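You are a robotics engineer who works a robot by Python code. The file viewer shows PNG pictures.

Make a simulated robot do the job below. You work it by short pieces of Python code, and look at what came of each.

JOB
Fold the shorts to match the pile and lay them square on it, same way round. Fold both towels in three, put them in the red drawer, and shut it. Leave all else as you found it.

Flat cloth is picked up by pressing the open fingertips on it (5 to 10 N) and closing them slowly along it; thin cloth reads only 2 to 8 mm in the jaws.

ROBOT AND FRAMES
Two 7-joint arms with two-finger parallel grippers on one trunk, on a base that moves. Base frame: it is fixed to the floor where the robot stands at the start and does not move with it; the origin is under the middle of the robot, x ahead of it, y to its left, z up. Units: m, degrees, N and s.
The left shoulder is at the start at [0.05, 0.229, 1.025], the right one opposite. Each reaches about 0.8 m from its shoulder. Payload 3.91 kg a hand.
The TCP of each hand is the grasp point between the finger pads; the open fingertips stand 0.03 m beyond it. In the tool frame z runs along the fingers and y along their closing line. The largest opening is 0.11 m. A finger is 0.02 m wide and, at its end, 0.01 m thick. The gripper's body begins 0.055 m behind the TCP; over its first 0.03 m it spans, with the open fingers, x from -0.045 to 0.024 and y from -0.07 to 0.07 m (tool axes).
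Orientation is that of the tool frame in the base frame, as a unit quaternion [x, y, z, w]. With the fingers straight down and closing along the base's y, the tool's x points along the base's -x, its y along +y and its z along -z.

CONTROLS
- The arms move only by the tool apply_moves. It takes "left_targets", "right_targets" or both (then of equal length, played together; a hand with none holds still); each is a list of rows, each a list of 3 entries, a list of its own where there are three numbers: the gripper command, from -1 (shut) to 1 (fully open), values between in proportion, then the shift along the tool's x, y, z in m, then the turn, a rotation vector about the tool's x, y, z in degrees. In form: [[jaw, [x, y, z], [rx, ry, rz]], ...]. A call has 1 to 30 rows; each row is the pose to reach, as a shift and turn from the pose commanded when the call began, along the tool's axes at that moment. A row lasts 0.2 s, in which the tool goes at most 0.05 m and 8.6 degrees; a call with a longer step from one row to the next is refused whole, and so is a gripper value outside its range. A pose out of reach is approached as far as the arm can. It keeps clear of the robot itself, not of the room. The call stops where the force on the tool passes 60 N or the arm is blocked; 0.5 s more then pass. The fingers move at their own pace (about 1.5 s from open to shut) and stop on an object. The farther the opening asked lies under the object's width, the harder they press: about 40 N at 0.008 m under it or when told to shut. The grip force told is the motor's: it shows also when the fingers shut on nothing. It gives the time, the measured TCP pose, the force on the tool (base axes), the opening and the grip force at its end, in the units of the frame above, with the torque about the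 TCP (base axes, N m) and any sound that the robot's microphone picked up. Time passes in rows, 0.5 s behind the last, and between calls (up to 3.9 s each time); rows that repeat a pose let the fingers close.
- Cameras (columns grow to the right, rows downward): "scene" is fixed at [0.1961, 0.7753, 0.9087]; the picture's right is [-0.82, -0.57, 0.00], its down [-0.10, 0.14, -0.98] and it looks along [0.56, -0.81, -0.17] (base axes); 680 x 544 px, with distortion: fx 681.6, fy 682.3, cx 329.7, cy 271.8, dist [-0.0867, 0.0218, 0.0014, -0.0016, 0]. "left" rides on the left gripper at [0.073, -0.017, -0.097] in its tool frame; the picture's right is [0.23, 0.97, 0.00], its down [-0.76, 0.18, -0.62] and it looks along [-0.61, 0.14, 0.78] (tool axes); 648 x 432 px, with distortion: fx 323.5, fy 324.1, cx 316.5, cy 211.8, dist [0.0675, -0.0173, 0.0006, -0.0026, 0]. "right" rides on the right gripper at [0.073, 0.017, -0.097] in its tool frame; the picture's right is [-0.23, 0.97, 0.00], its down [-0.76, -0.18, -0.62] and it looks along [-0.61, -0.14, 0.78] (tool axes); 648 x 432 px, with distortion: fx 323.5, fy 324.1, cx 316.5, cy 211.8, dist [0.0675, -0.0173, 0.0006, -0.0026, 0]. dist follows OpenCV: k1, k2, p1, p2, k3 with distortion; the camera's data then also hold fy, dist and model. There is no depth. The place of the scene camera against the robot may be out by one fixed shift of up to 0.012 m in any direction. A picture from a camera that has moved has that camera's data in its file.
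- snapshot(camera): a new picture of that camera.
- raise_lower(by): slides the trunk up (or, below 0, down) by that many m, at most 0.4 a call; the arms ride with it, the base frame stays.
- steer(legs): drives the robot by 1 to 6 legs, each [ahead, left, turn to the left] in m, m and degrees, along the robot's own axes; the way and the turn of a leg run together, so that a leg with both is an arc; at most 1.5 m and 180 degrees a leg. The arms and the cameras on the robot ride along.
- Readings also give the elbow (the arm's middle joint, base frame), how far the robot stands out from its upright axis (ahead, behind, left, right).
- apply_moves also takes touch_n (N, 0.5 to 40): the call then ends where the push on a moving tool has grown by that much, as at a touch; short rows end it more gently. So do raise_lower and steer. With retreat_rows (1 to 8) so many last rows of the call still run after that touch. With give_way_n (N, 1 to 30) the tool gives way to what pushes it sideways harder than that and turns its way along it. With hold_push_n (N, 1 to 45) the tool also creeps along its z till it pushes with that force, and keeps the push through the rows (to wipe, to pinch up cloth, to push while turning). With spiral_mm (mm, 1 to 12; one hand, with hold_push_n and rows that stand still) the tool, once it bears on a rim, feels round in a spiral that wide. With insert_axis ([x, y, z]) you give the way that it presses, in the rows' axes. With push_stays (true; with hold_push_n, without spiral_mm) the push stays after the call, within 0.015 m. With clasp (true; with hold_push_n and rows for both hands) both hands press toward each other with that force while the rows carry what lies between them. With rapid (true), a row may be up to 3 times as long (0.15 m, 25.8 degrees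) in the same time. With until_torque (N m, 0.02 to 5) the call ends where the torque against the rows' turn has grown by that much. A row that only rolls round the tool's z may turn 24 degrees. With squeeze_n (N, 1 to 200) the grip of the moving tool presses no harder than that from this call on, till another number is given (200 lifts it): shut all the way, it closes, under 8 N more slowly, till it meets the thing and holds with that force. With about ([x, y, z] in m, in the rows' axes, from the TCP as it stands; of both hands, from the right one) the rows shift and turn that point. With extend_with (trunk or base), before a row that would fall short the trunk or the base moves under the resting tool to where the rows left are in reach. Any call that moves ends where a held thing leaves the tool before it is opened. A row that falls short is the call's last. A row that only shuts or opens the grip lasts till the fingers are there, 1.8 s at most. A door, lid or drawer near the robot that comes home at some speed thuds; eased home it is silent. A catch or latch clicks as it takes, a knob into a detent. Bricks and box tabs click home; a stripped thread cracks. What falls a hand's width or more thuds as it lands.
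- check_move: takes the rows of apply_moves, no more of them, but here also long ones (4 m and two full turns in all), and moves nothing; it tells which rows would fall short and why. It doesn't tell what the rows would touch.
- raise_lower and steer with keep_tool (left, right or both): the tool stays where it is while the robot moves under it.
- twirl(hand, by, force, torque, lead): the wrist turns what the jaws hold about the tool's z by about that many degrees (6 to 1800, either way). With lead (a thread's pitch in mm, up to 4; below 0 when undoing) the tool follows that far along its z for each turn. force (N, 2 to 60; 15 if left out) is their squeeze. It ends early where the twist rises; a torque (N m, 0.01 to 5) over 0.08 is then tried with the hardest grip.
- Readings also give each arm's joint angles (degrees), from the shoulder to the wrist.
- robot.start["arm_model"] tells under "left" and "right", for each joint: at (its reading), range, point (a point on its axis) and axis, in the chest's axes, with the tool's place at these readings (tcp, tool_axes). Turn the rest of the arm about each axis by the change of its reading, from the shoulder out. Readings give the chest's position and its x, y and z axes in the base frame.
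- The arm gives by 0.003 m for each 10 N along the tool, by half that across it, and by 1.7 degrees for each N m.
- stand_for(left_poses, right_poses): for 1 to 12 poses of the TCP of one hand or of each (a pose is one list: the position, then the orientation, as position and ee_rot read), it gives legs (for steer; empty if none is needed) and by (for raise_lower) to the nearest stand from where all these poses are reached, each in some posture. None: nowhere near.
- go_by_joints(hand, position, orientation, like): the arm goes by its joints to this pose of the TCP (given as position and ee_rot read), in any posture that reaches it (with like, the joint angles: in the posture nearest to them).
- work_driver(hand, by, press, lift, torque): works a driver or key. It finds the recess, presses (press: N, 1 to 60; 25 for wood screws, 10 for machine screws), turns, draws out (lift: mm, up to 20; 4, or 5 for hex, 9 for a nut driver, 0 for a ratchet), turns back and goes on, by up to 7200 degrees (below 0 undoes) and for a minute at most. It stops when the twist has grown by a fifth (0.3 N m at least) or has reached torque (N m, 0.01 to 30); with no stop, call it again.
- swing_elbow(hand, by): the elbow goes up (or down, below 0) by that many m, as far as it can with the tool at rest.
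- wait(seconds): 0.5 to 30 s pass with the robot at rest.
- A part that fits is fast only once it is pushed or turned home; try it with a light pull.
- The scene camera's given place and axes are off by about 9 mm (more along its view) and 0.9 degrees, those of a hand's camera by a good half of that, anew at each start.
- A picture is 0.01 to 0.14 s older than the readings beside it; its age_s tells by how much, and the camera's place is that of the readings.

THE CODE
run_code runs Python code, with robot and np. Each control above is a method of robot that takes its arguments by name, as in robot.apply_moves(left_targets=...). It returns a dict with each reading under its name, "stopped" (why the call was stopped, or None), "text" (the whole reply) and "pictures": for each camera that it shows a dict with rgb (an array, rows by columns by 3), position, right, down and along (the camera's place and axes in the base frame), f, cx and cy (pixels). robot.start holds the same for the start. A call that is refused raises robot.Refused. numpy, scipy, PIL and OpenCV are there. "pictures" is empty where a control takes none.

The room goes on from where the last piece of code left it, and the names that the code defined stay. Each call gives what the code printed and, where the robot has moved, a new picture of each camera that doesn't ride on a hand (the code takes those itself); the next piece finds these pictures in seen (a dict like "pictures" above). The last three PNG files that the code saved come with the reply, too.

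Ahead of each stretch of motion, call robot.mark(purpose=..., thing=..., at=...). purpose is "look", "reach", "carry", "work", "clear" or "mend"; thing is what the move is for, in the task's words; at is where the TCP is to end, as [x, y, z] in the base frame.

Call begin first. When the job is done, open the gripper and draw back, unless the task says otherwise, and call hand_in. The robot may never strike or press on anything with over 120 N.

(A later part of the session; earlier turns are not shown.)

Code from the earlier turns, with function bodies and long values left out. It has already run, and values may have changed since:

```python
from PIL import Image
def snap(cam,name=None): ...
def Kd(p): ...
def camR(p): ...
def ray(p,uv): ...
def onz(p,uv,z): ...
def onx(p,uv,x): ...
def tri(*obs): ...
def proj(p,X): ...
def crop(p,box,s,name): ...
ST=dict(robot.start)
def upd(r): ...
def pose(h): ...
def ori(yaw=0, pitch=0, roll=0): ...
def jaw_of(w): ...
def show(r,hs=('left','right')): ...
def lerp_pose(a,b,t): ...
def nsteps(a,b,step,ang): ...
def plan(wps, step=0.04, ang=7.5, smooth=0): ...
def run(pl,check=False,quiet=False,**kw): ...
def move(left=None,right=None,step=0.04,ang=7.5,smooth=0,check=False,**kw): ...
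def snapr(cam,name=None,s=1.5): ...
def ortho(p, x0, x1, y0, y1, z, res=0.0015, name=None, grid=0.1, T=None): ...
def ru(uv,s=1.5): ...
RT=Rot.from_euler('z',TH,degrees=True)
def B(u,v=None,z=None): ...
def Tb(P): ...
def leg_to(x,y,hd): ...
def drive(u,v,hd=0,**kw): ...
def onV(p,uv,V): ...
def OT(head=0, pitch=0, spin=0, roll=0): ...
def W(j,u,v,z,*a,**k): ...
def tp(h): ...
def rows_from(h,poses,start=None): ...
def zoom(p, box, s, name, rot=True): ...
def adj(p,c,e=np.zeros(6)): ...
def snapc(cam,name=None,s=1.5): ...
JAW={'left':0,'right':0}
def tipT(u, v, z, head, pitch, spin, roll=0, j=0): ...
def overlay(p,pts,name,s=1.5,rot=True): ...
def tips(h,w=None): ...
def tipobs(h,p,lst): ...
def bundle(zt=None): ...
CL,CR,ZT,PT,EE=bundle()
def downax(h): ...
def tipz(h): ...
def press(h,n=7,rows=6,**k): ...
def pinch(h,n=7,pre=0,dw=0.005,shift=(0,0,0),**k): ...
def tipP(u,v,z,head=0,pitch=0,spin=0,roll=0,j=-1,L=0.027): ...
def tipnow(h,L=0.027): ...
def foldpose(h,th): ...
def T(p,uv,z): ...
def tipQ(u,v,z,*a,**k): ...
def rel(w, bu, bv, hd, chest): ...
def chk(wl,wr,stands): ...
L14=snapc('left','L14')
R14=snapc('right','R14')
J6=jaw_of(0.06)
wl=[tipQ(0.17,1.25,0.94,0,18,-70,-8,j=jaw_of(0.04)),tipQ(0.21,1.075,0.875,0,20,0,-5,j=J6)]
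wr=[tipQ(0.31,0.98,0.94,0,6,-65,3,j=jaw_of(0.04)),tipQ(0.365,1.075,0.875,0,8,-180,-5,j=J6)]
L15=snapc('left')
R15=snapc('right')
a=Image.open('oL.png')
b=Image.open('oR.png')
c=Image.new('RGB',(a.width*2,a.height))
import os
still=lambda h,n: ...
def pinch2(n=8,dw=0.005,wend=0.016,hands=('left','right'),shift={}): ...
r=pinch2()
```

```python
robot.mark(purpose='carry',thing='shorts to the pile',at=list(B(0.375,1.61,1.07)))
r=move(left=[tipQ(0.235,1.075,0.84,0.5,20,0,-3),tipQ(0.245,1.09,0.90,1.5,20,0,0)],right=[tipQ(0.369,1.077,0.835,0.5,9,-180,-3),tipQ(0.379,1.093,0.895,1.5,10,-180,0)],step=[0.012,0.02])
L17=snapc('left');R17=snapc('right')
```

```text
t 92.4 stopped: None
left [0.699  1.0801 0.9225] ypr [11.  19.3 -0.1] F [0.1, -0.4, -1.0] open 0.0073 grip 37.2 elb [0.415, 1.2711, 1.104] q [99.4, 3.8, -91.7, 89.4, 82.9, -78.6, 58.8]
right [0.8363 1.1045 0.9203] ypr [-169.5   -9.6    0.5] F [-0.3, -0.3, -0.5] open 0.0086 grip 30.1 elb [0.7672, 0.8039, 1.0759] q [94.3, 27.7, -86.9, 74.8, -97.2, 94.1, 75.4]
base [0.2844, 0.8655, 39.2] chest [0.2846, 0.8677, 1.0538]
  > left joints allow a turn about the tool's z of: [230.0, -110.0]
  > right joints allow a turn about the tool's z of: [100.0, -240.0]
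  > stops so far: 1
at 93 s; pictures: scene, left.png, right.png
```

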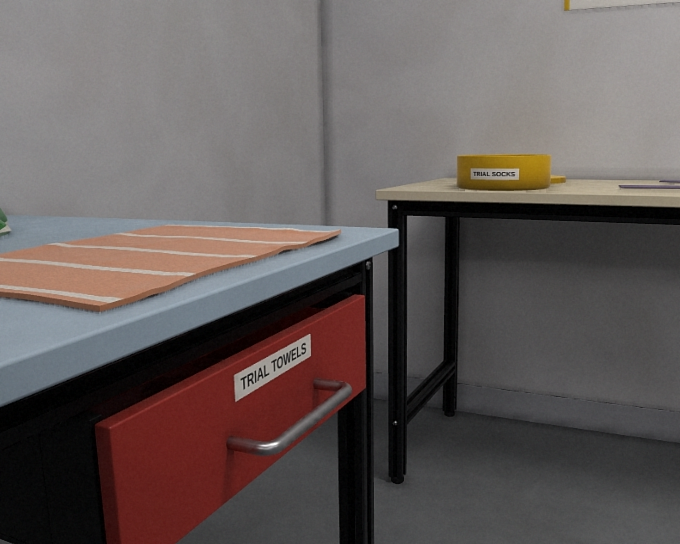

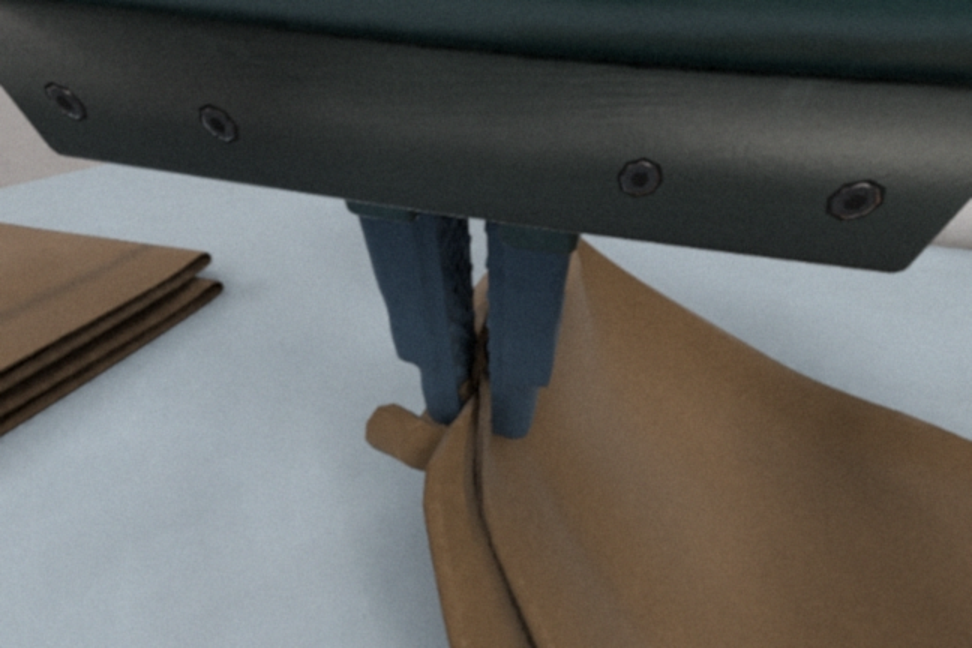

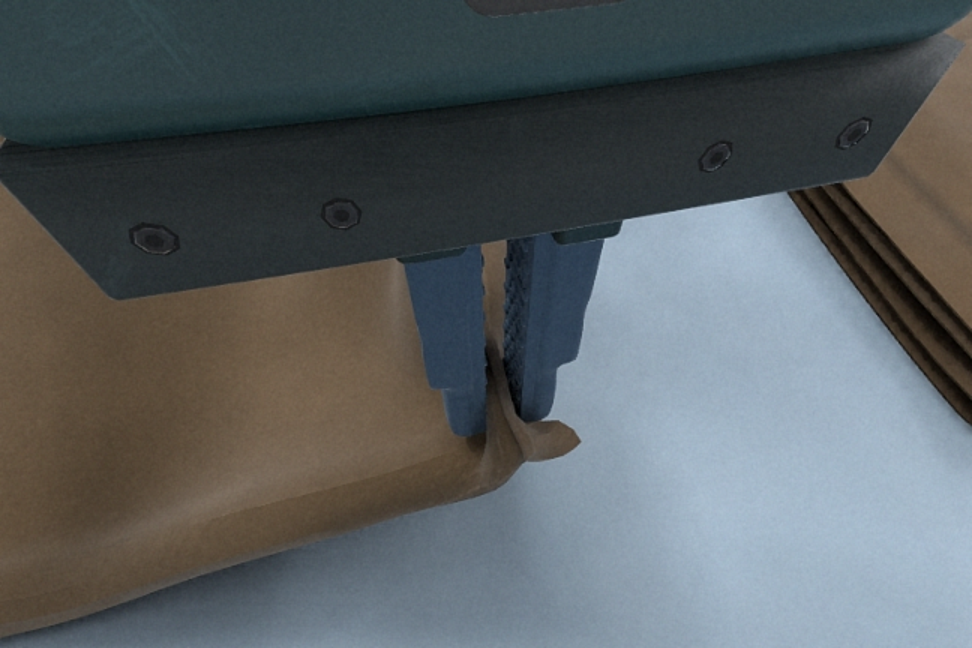

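```python
PA=4.7;P0=np.array([0.418,1.3465]);ax_a=np.array([-np.sin(np.radians(PA)),np.cos(np.radians(PA))]);ax_b=np.array([-np.cos(np.radians(PA)),-np.sin(np.radians(PA))])
def PP(a,b): return P0+a*ax_a+b*ax_b
def toP(p): d=np.array(p[:2])-P0;return np.array([d@ax_a,d@ax_b,p[2]])
def both(a,z,roll=0,pl_=20,pr_=12,db=0,j=-1,rl=None):
    return tipQ(*PP(a,0.159+db),z+0.006,PA,pl_,0,roll if rl is None else rl,j=j),tipQ(*PP(a,0.025+db),z,PA,pr_,-180,roll,j=j)
w=both(-0.215,1.0)
r=move(left=[w[0]],right=[w[1]],step=0.025,check=True)
if 'every row' in r['text']:
    r=move(left=[w[0]],right=[w[1]],step=0.025)
    r=upd(robot.raise_lower(by=0.115));show(r)
    L18=snapc('left','L18');R18=snapc('right','R18')
    print(toP(tipnow('left',0.03)),toP(tipnow('right',0.03)))
```

```text
5 rows: every row is in reach
t 94.0 stopped: None
left [0.7261 1.1108 1.034 ] ypr [13.9 19.8  0.3] F [-0.1, 0.0, -1.4] open 0.0073 grip 37.0 elb [0.414, 1.2519, 1.154] q [108.5, 1.0, -84.7, 74.0, 91.2, -87.5, 48.9]
right [0.8588 1.1446 1.0294] ypr [-165.8  -12.2    0.1] F [0.1, 0.1, -0.7] open 0.0086 grip 29.8 elb [0.7369, 0.8581, 1.1309] q [104.4, 15.7, -84.3, 52.3, -95.7, 100.2, 60.6]
base [0.2844, 0.8655, 39.2] chest [0.2848, 0.8678, 1.0538]
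  > left joints allow a turn about the tool's z of: [220.0, -120.0]
  > right joints allow a turn about the tool's z of: [110.0, -230.0]
  > stops so far: 1
t 96.1 stopped: None
left [0.7265 1.1121 1.1474] ypr [13.9 19.9  0.2] F [-0.1, 0.1, -1.8] open 0.0073 grip 37.3 elb [0.4141, 1.2531, 1.2681] q [108.2, 1.2, -84.7, 74.3, 90.9, -87.3, 49.0]
right [0.8595 1.1447 1.1427] ypr [-165.9  -12.2    0.1] F [0.2, -0.2, -0.3] open 0.0086 grip 29.8 elb [0.737, 0.858, 1.246] q [104.2, 15.9, -84.6, 52.5, -95.7, 99.9, 60.8]
base [0.2844, 0.8655, 39.2] chest [0.285, 0.868, 1.1699]
  > stops so far: 1
[-0.2148  0.1582  1.1192] [-0.2155  0.0251  1.1134]
at 97 s; pictures: scene, L18.png, R18.png
```

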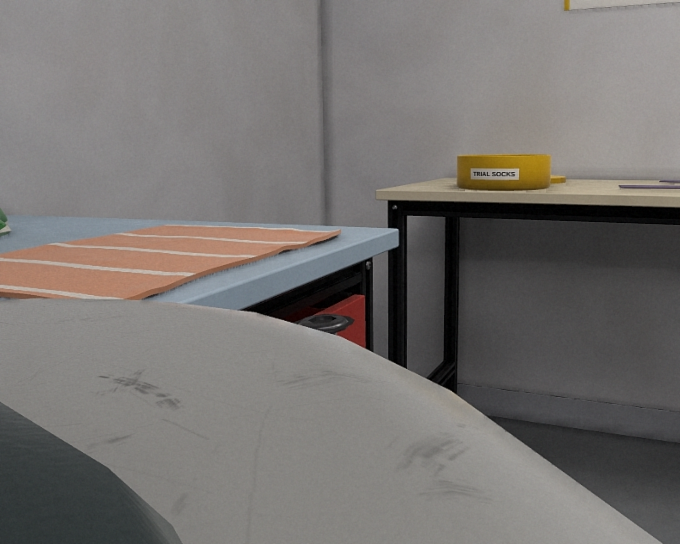

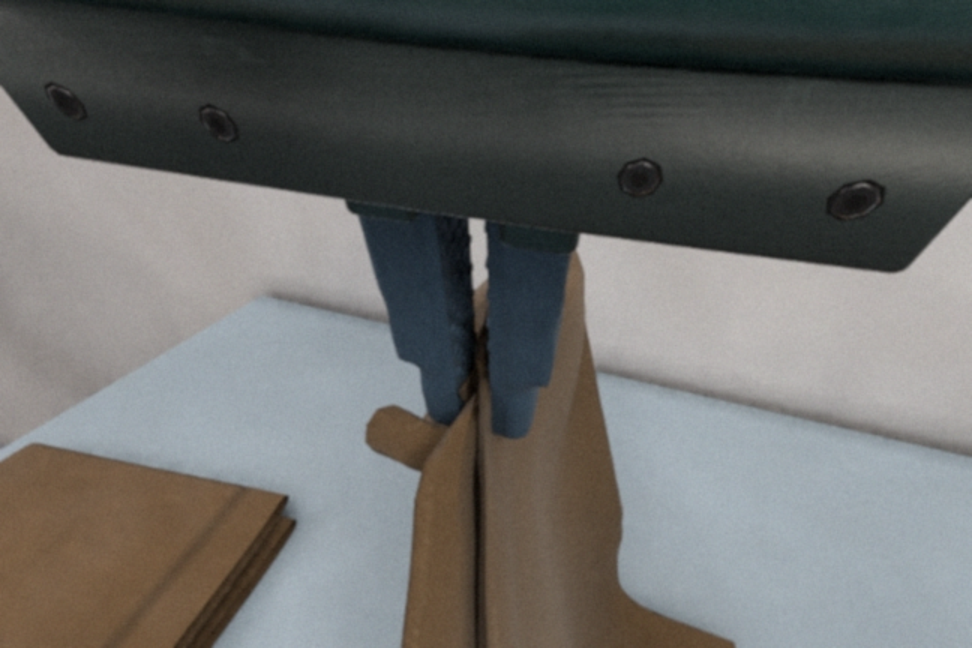

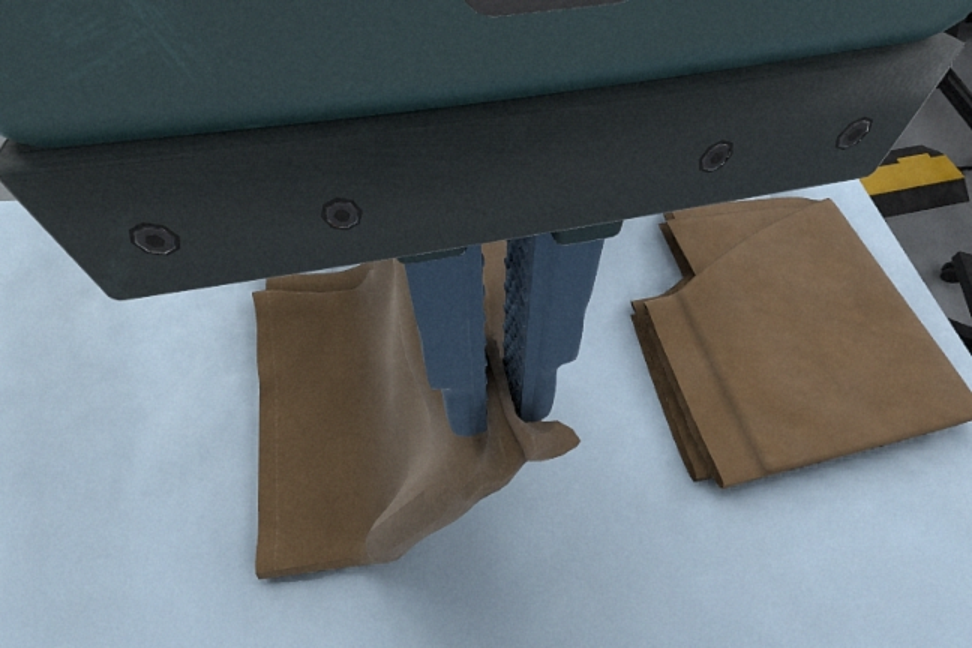

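```python
def TP(p,uv,z): return toP(T(p,uv,z))
print('hem inner',TP(R18,(257,577),ZT+0.008),'hem outer top',TP(R18,(253,293),ZT+0.008),'bottom',TP(R18,(267,277),ZT+0.003))
for n,uv in [('pfr',(724,488)),('pnr',(643,302)),('pnl',(829,199)),('spine',(970,420)),('hem',(695,276)),('hemc',(664,213))]: print(n,TP(R18,uv,0.824))
print(toP(Tb(tri((R18,ru((724,488))),(L18,ru((288,496))))[0])),TP(L18,(288,496),0.825),TP(L18,(34,444),0.825))
b=Tb(list(ST['robot x, y, heading'][:2])+[0]);d=0.30*ax_a
r=drive(b[0]+d[0],b[1]+d[1],30)
L19=snapc('left','L19');R19=snapc('right','R19')
print(toP(tipnow('left',0.03)),toP(tipnow('right',0.03)))
```

```text
hem inner [-0.3963  0.021   0.8063] hem outer top [-0.3965  0.2889  0.8063] bottom [-0.3839  0.3097  0.8013]
pfr [-0.0042 -0.0019  0.824 ]
pnr [-0.0045  0.187   0.824 ]
pnl [0.2567 0.2727 0.824 ]
spine [0.2427 0.0074 0.824 ]
hem [0.0617 0.2058 0.824 ]
hemc [0.0612 0.2929 0.824 ]
[-0.0026 -0.0018  0.8244] [-0.0011 -0.0017  0.825 ] [0.2691 0.0008 0.825 ]
t 100.0 stopped: None
left [0.654  1.399  1.1485] ypr [13.8 19.8  0.4] F [-0.1, -0.2, -1.8] open 0.0073 grip 36.9 elb [0.3419, 1.5411, 1.2694] q [108.3, 1.1, -84.6, 74.2, 90.9, -87.5, 49.0]
right [0.7872 1.4324 1.1437] ypr [-165.9  -12.2    0.1] F [0.0, -0.3, -0.3] open 0.0086 grip 29.7 elb [0.6649, 1.1461, 1.2471] q [104.3, 15.8, -84.6, 52.4, -95.7, 99.9, 60.7]
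base [0.2105, 1.1533, 39.2] chest [0.2126, 1.1561, 1.1699]
  > stops so far: 1
base in table frame [-0.2348  1.2426  0.    ]
[0.0812 0.1592 1.1203] [0.0811 0.0256 1.1144]
at 101 s; pictures: scene, L19.png, R19.png
```

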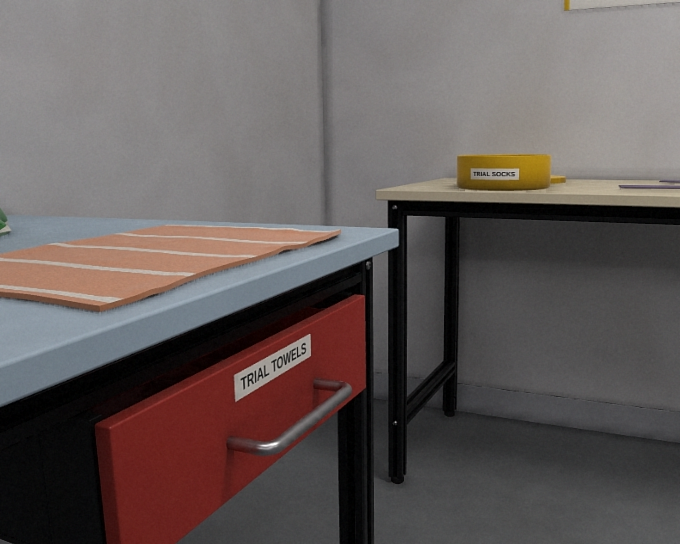

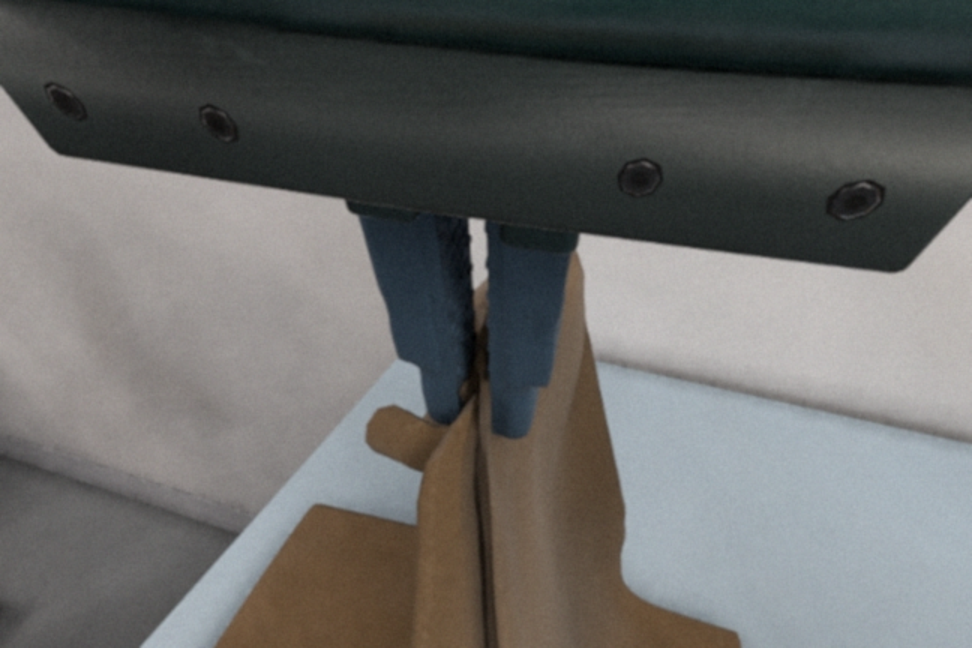

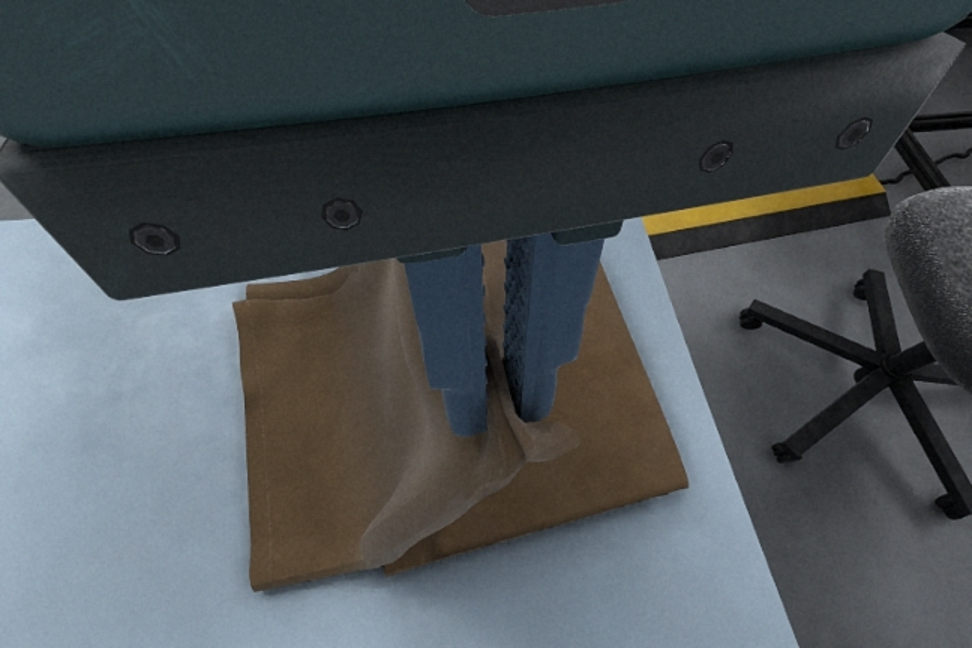

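```python
print('hem inner',TP(R19,(252,589),ZT+0.008),'hem outer top',TP(R19,(233,303),ZT+0.008),'bottom',TP(R19,(246,285),ZT+0.003))
print('pfr',TP(R19,(388,575),0.824),'pfl',TP(R19,(689,487),0.824),TP(L19,(317,504),0.825))
w=both(0.17,1.11,10,pr_=14);w2=both(0.24,1.11,28,pr_=14);w3=both(0.262,1.05,35,pr_=14);w4=both(0.085,0.86,40,rl=35)
b=Tb(list(ST['robot x, y, heading'][:2])+[0])
for s in [(b[0],b[1],30,1.17),(-0.21,1.30,30,1.17)]:
    chk([w[0],w2[0],w3[0],w4[0]],[w[1],w2[1],w3[1],w4[1]],[s]*4)
```

```text
hem inner [-0.1027  0.014   0.8063] hem outer top [-0.1184  0.2813  0.8063] bottom [-0.1076  0.3043  0.8013]
pfr [ 0.0035 -0.0028  0.824 ] pfl [0.264  0.0056 0.824 ] [0.2658 0.0001 0.825 ]
every row is in reach
left hand would fall short: row 4 (row 4: joint 2 at its end (1 is at the shoulder); short by 0.015 m and 0.0 degrees; no clear posture reaches the last pose from here; it does with the base -0.071 m ahead and -0.071 to the left; it does with the tool turned by [-14.0, -3.0, -5.0] degrees about the base axes; with extend_with the robot looks for a place from which the rows are in reach)
at 101 s; pictures: scene
```

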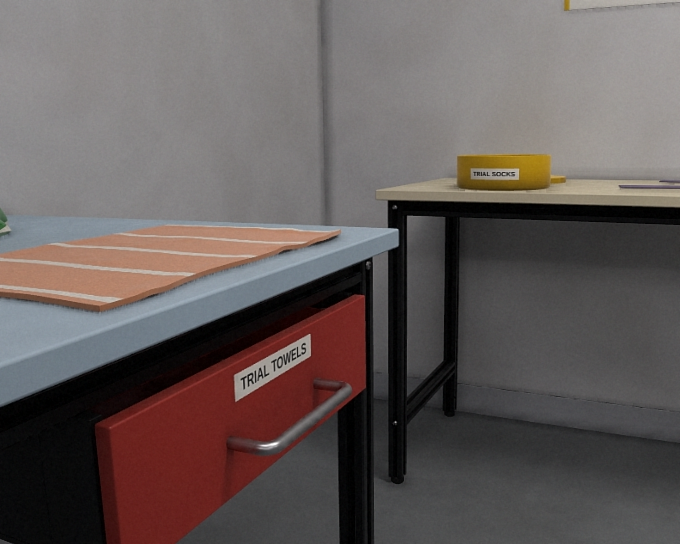

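```python
w=both(0.205,1.12,18,pr_=15)
r=move(left=[w[0]],right=[w[1]],step=0.018,check=True)
if 'every row' in r['text']:
    r=move(left=[w[0]],right=[w[1]],step=0.018)
    L20=snapc('left','L20');R20=snapc('right','R20')
    print(toP(tipnow('left',0.03)),toP(tipnow('right',0.03)))
def BP(P):
    P=np.array(P);uv=P0+np.outer(P[:,1],ax_a)-np.outer(P[:,0],ax_b);return B(np.c_[uv,P[:,2]])
ortho(R20,-0.36,0.08,-0.15,0.35,0.828,0.0006,'oR',0.05,T=BP);
```

```text
7 rows: every row is in reach
t 102.6 stopped: None
left [0.6262 1.5114 1.1526] ypr [14.  20.1 17.8] F [0.4, -0.4, -1.8] open 0.0073 grip 36.5 elb [0.3112, 1.5688, 1.2839] q [111.9, 8.8, -92.3, 76.6, 84.3, -93.6, 43.9]
right [0.7585 1.5436 1.1474] ypr [-165.8  -15.2  -18.1] F [-0.3, -0.4, 0.2] open 0.0083 grip 29.0 elb [0.63, 1.2029, 1.2377] q [101.9, 3.6, -79.3, 37.7, -95.1, 83.3, 57.4]
base [0.2104, 1.1536, 39.2] chest [0.2124, 1.1567, 1.1697]
  > left joints allow a turn about the tool's z of: [210.0, -130.0]
  > right joints allow a turn about the tool's z of: [110.0, -230.0]
  > stops so far: 1
[0.206  0.1593 1.1258] [0.2054 0.0255 1.1199]
at 103 s; pictures: scene, L20.png, R20.png, oR.png
```

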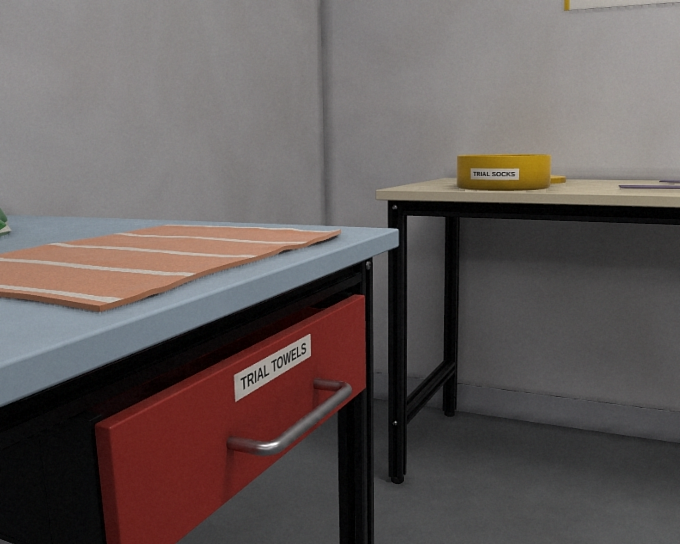

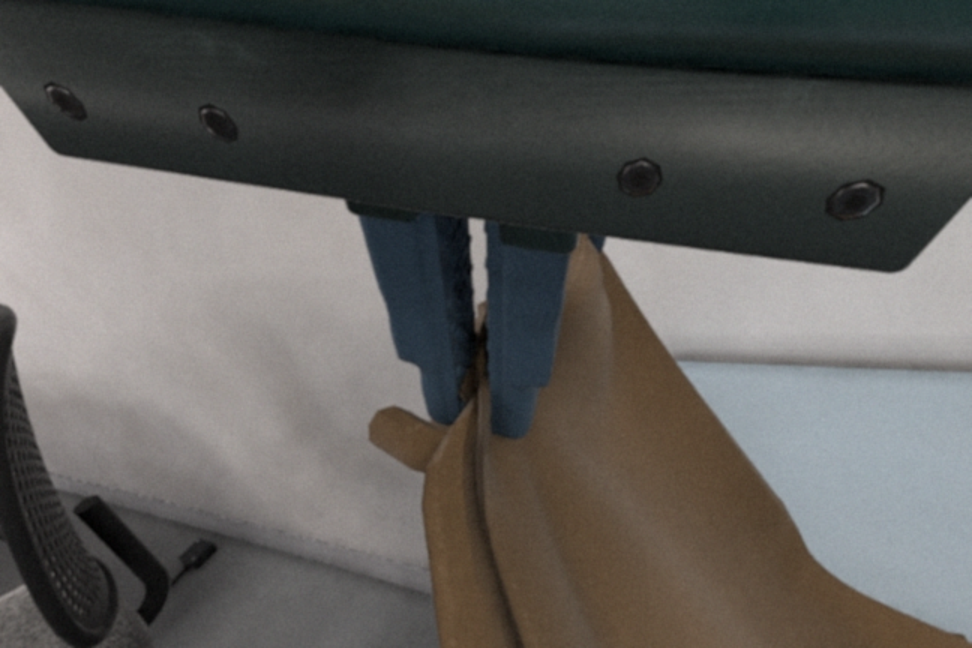

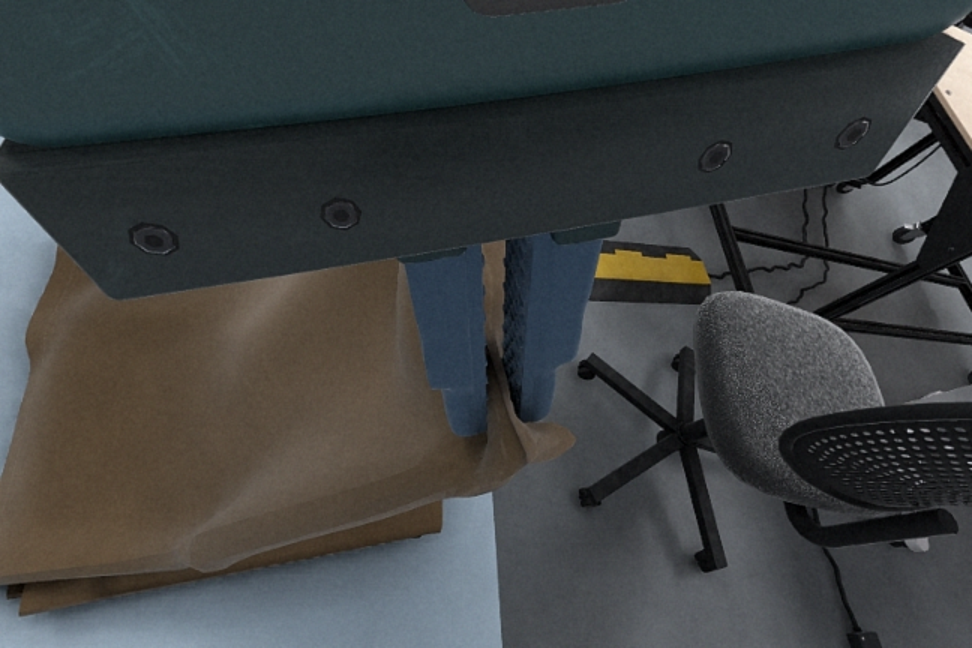

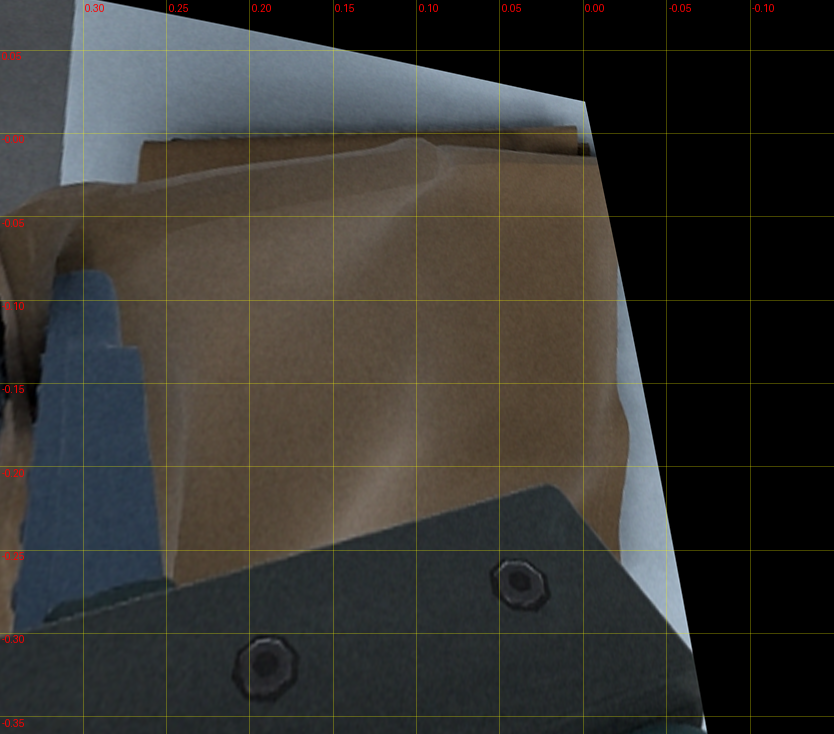

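```python
ws=[both(0.287,1.12,36,pr_=16,rl=32),both(0.277,1.04,36,pr_=16,rl=32),both(0.245,1.01,36,pr_=15,rl=32),both(0.16,0.925,38,pr_=13,rl=34)]
wl=[w[0] for w in ws];wr=[w[1] for w in ws]
r=move(left=wl,right=wr,step=0.018,check=True)
if 'every row' in r['text']:
    r=move(left=wl[:1],right=wr[:1],step=0.015)
    L21=snapc('left','L21');R21=snapc('right','R21')
    robot.mark(purpose='work',thing='shorts: fold the waist half over on the pile',at=list(both(0.085,0.86,40)[1][1]))
    r=move(left=wl[1:],right=wr[1:],step=0.018)
    L22=snapc('left','L22');R22=snapc('right','R22')
```

```text
20 rows: every row is in reach
t 105.2 stopped: None
left [0.6098 1.5836 1.1504] ypr [14.  19.9 31.9] F [0.8, -0.4, -1.5] open 0.007 grip 35.9 elb [0.3001, 1.578, 1.2872] q [112.9, 11.4, -98.9, 76.3, 76.0, -96.9, 41.1]
right [0.7423 1.6152 1.1432] ypr [-166.2  -15.9  -35.7] F [-0.1, -0.8, 1.0] open 0.0081 grip 27.6 elb [0.611, 1.2298, 1.218] q [98.0, -2.7, -73.2, 28.4, -92.0, 67.1, 50.6]
base [0.2104, 1.1536, 39.2] chest [0.2124, 1.1568, 1.1697]
  > left joints allow a turn about the tool's z of: [210.0, -140.0]
  > right joints allow a turn about the tool's z of: [120.0, -220.0]
  > stops so far: 1
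t 109.5 stopped: None
left [0.6408 1.4602 0.9535] ypr [14.  19.9 34.1] F [1.1, 0.2, -0.5] open 0.007 grip 35.9 elb [0.3801, 1.5101, 1.19] q [94.9, -8.0, -109.8, 73.2, 66.8, -91.5, 64.6]
right [0.7735 1.4923 0.9476] ypr [-166.1  -13.1  -38.4] F [-0.5, -0.8, 1.1] open 0.0081 grip 27.4 elb [0.69, 1.0799, 1.099] q [74.3, 29.0, -77.3, 69.6, -96.5, 50.3, 57.0]
base [0.2104, 1.1536, 39.2] chest [0.2123, 1.1567, 1.171]
  > left joints allow a turn about the tool's z of: [240.0, -150.0]
  > right joints allow a turn about the tool's z of: [120.0, -230.0]
  > stops so far: 1
at 110 s; pictures: scene, R21.png, L22.png, R22.png
```

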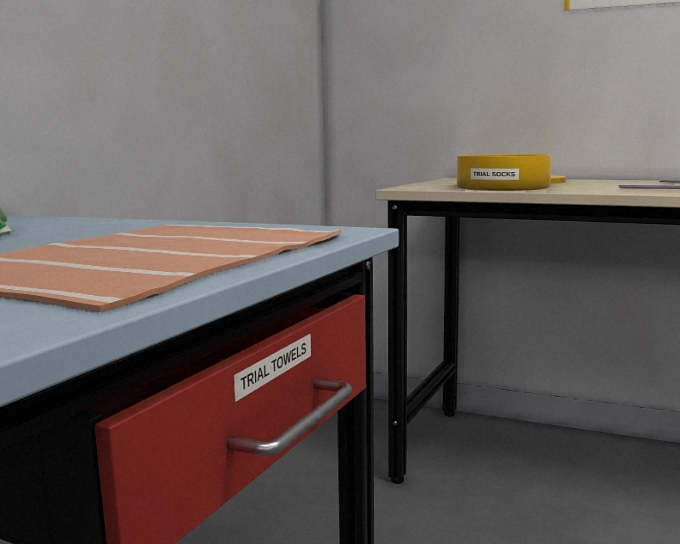

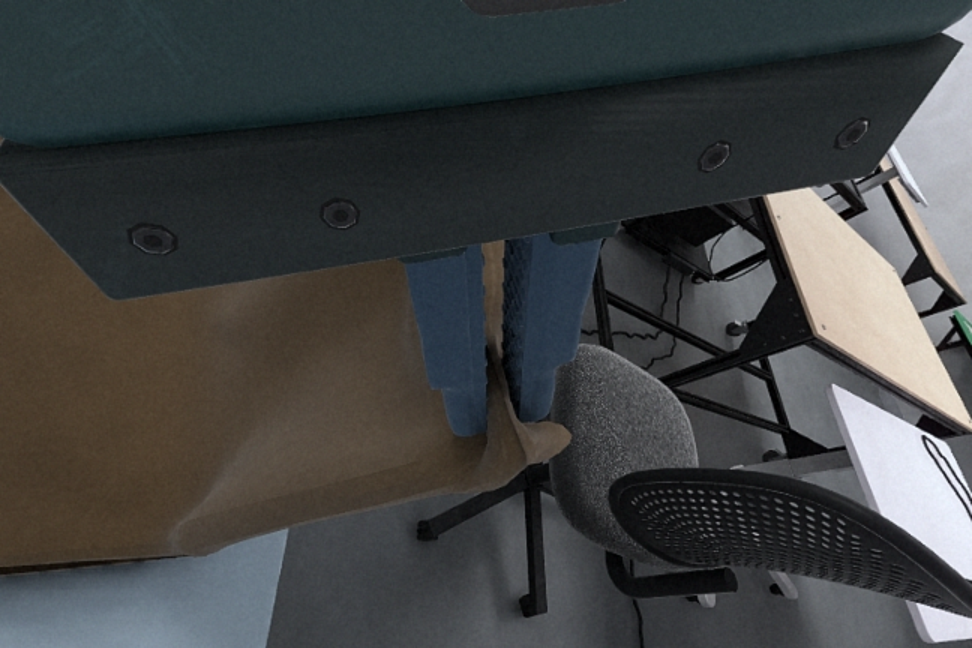

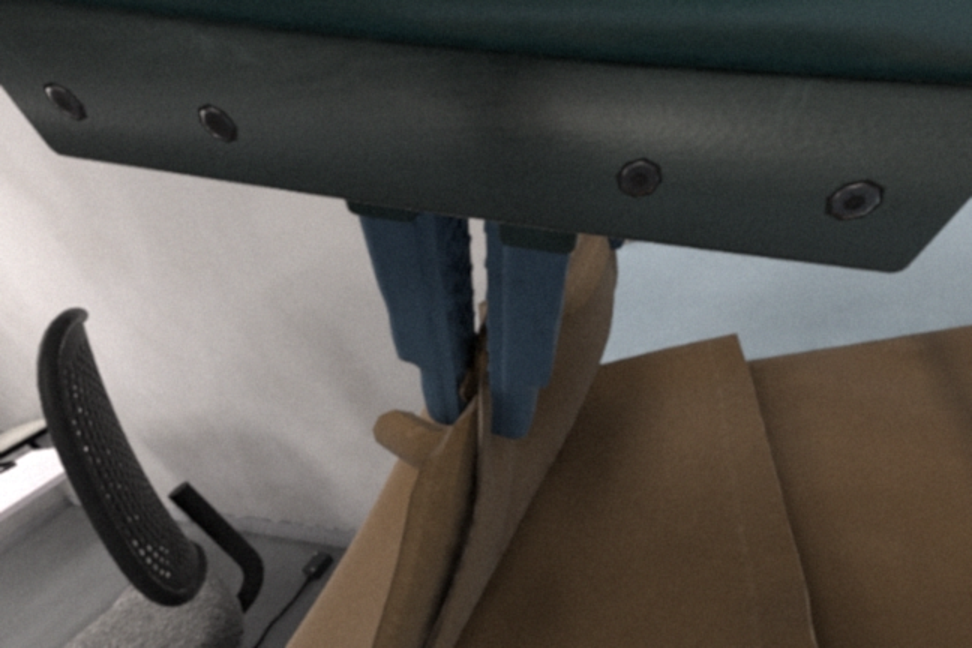

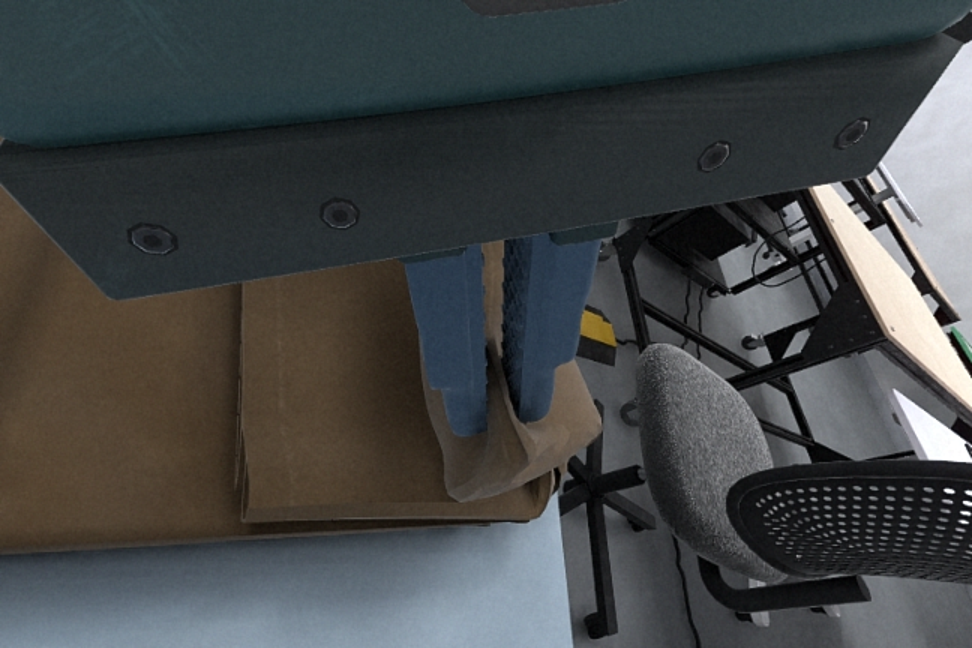

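```python
print('hem inner corner',toP(Tb(tri((L22,ru((737,335))),(R22,ru((244,521))))[0])),TP(R22,(244,521),0.832),TP(R22,(242,285),0.832),TP(L22,(815,640),0.832))
ortho(R22,-0.36,0.08,-0.15,0.35,0.828,0.0006,'oR',0.05,T=BP);
print(toP(tipnow('left',0.03)),toP(tipnow('right',0.03)))
```

```text
hem inner corner [0.1175 0.0032 0.8466] [0.1204 0.0055 0.832 ] [0.106  0.1006 0.832 ] [0.1002 0.1546 0.832 ]
[0.1604 0.1589 0.9302] [0.1612 0.0255 0.9247]
at 110 s; pictures: oR.png
```

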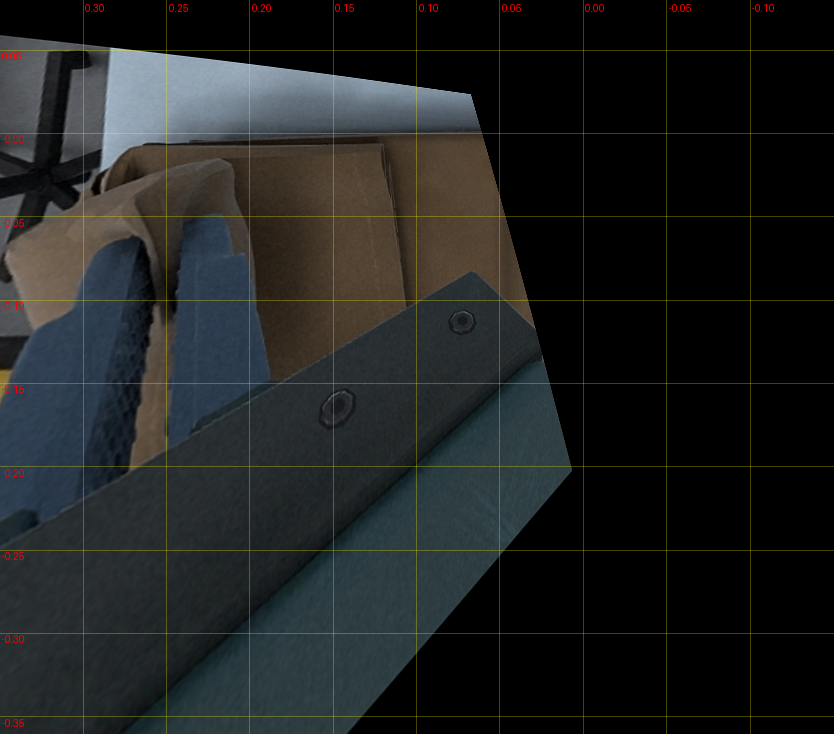

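```python
ws=[both(0.095,0.868,44,pr_=12,rl=36),both(0.072,0.856,46,pr_=12,rl=37)]
wl=[w[0] for w in ws];wr=[w[1] for w in ws]
r=move(left=wl,right=wr,step=0.015,check=True)
if 'every row' in r['text']:
    r=move(left=wl,right=wr,step=0.015)
    L23=snapc('left','L23');R23=snapc('right','R23')
    ortho(R23,-0.36,0.08,-0.15,0.35,0.835,0.0006,'oR',0.05,T=BP);
```

```text
9 rows: every row is in reach
t 111.8 stopped: None
left [0.6627 1.3734 0.885 ] ypr [14.  20.3 37. ] F [1.9, 0.2, -0.1] open 0.007 grip 36.4 elb [0.3951, 1.4199, 1.0699] q [69.2, -23.4, -93.0, 52.8, 34.6, -102.4, 57.6]
right [0.7979 1.4035 0.8773] ypr [-165.9  -12.1  -45.8] F [-1.2, -0.6, 1.8] open 0.0078 grip 27.4 elb [0.6842, 0.9929, 1.054] q [59.7, 42.6, -70.9, 75.3, -84.5, 40.6, 36.9]
base [0.2104, 1.1536, 39.2] chest [0.212, 1.1568, 1.1693]
  > left joints allow a turn about the tool's z of: [230.0, -40.0]
  > right joints allow a turn about the tool's z of: [140.0, -210.0]
  > stops so far: 1
at 112 s; pictures: scene, L23.png, R23.png, oR.png
```

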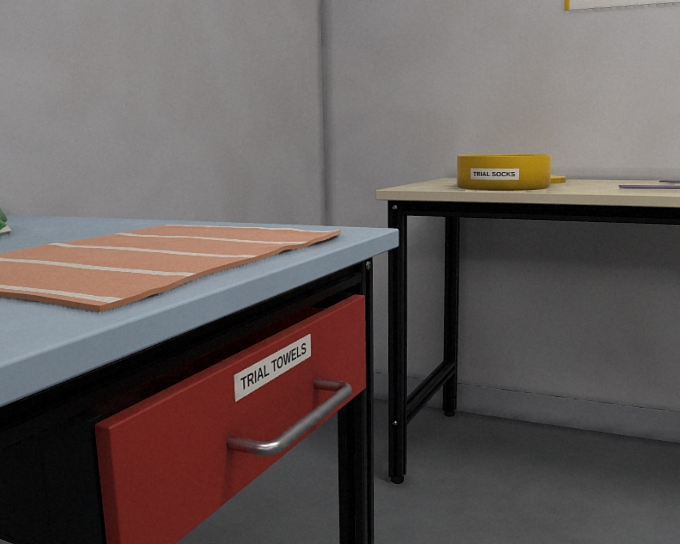

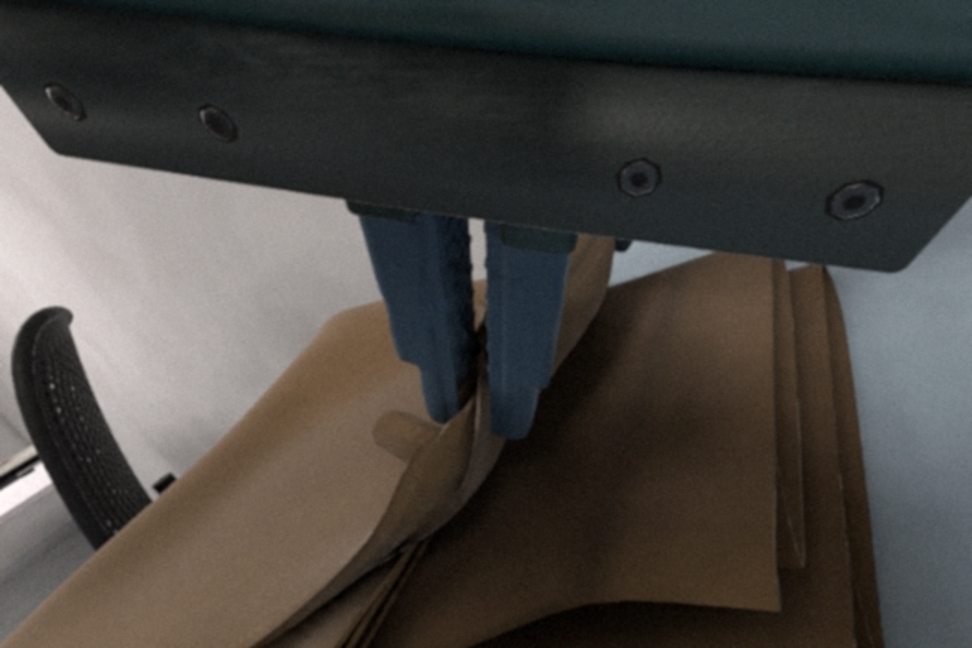

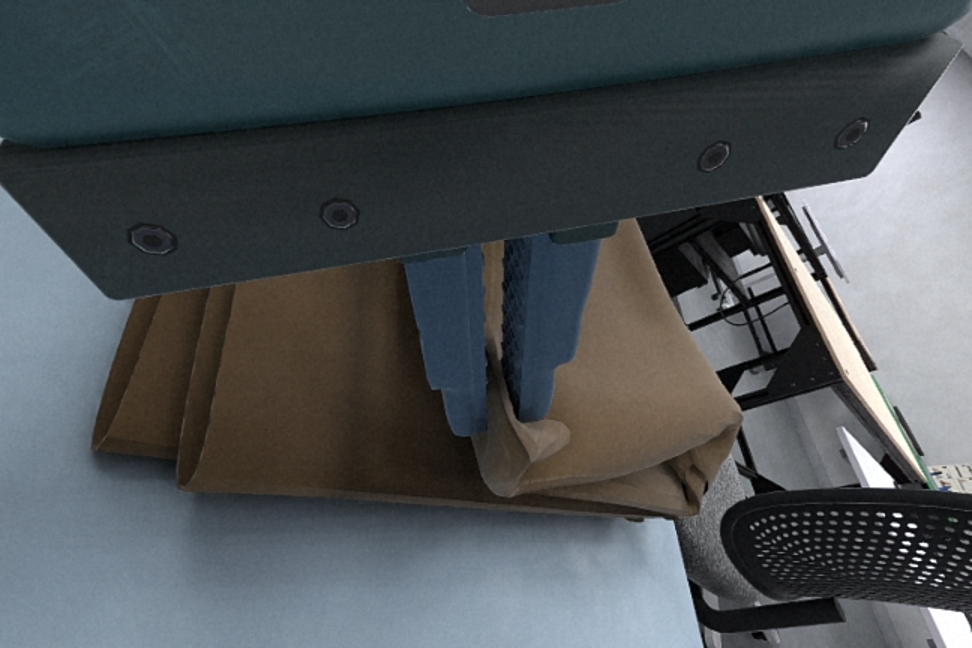

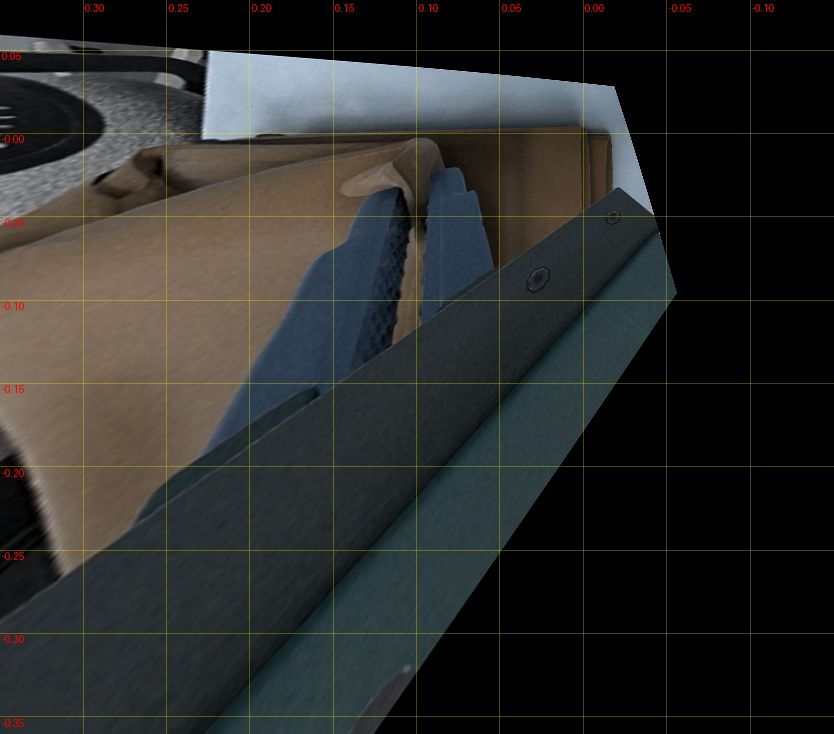

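```python
robot.mark(purpose='clear',thing='shorts',at=list(both(0.05,0.98,5)[1][1]))
J3=jaw_of(0.03)
w=both(0.070,0.859,46,pr_=12,rl=37,j=J3)
r=move(left=[w[0]],right=[w[1]],quiet=True)
ws=[both(0.03,0.865,38,pr_=12,rl=28,j=J3),both(0.015,0.90,25,pr_=12,rl=15,j=J3),both(0.07,0.97,0,pr_=12,rl=0,j=J3)]
wl=[w[0] for w in ws];wr=[w[1] for w in ws]
r=move(left=wl,right=wr,step=[0.012,0.02,0.03],smooth=1,check=True)
if 'every row' in r['text']:
    r=move(left=wl,right=wr,step=[0.012,0.02,0.03],smooth=1)
    L24=snapc('left','L24');R24=snapc('right','R24')
    ortho(R24,-0.36,0.08,-0.15,0.35,0.84,0.0006,'oR',0.05,T=BP);
```

```text
10 rows: left hand would fall short: row 2, 3 (row 2: joint 2 at its end (1 is at the shoulder); short by 0.01 m and 2.0 degrees; another posture of the arm reaches the last pose; with extend_with the robot looks for a place from which the rows are in reach)
at 113 s; pictures: scene
```

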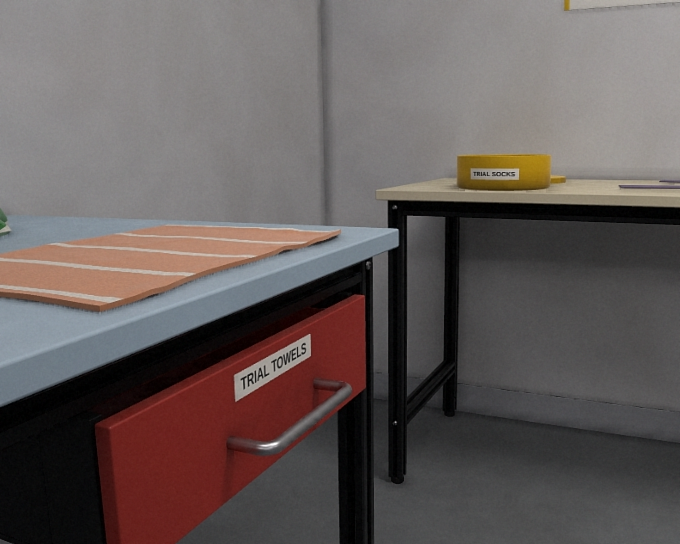

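```python
ws=[both(0.03,0.865,35,pr_=12,rl=18,j=J3),both(0.015,0.90,20,pr_=12,rl=8,j=J3),both(0.07,0.97,0,pr_=12,rl=0,j=J3)]
wl=[w[0] for w in ws];wr=[w[1] for w in ws]
r=move(left=wl,right=wr,step=[0.012,0.02,0.03],smooth=1,check=True)
if 'every row' in r['text']:
    r=move(left=wl,right=wr,step=[0.012,0.02,0.03],smooth=1)
    L24=snapc('left','L24');R24=snapc('right','R24')
    ortho(R24,-0.36,0.08,-0.15,0.35,0.84,0.0006,'oR',0.05,T=BP);
```

```text
10 rows: every row is in reach
t 115.3 stopped: None
left [0.6563 1.3873 1.0043] ypr [14.  20.2  0.2] F [-0.3, 0.1, -0.4] open 0.0302 grip 0.0 elb [0.3558, 1.5241, 1.077] q [70.8, -3.3, -64.2, 81.9, 49.6, -98.8, 46.4]
right [0.7904 1.422  0.9982] ypr [-166.1  -12.     0.3] F [-0.1, -0.3, -0.2] open 0.0299 grip 0.1 elb [0.687, 1.1209, 1.1671] q [89.0, 22.3, -85.3, 64.4, -103.8, 89.1, 67.1]
base [0.2104, 1.1536, 39.2] chest [0.2124, 1.1565, 1.1705]
  > left joints allow a turn about the tool's z of: [230.0, -140.0]
  > right joints allow a turn about the tool's z of: [110.0, -240.0]
  > stops so far: 1
at 115 s; pictures: scene, L24.png, R24.png, oR.png
```

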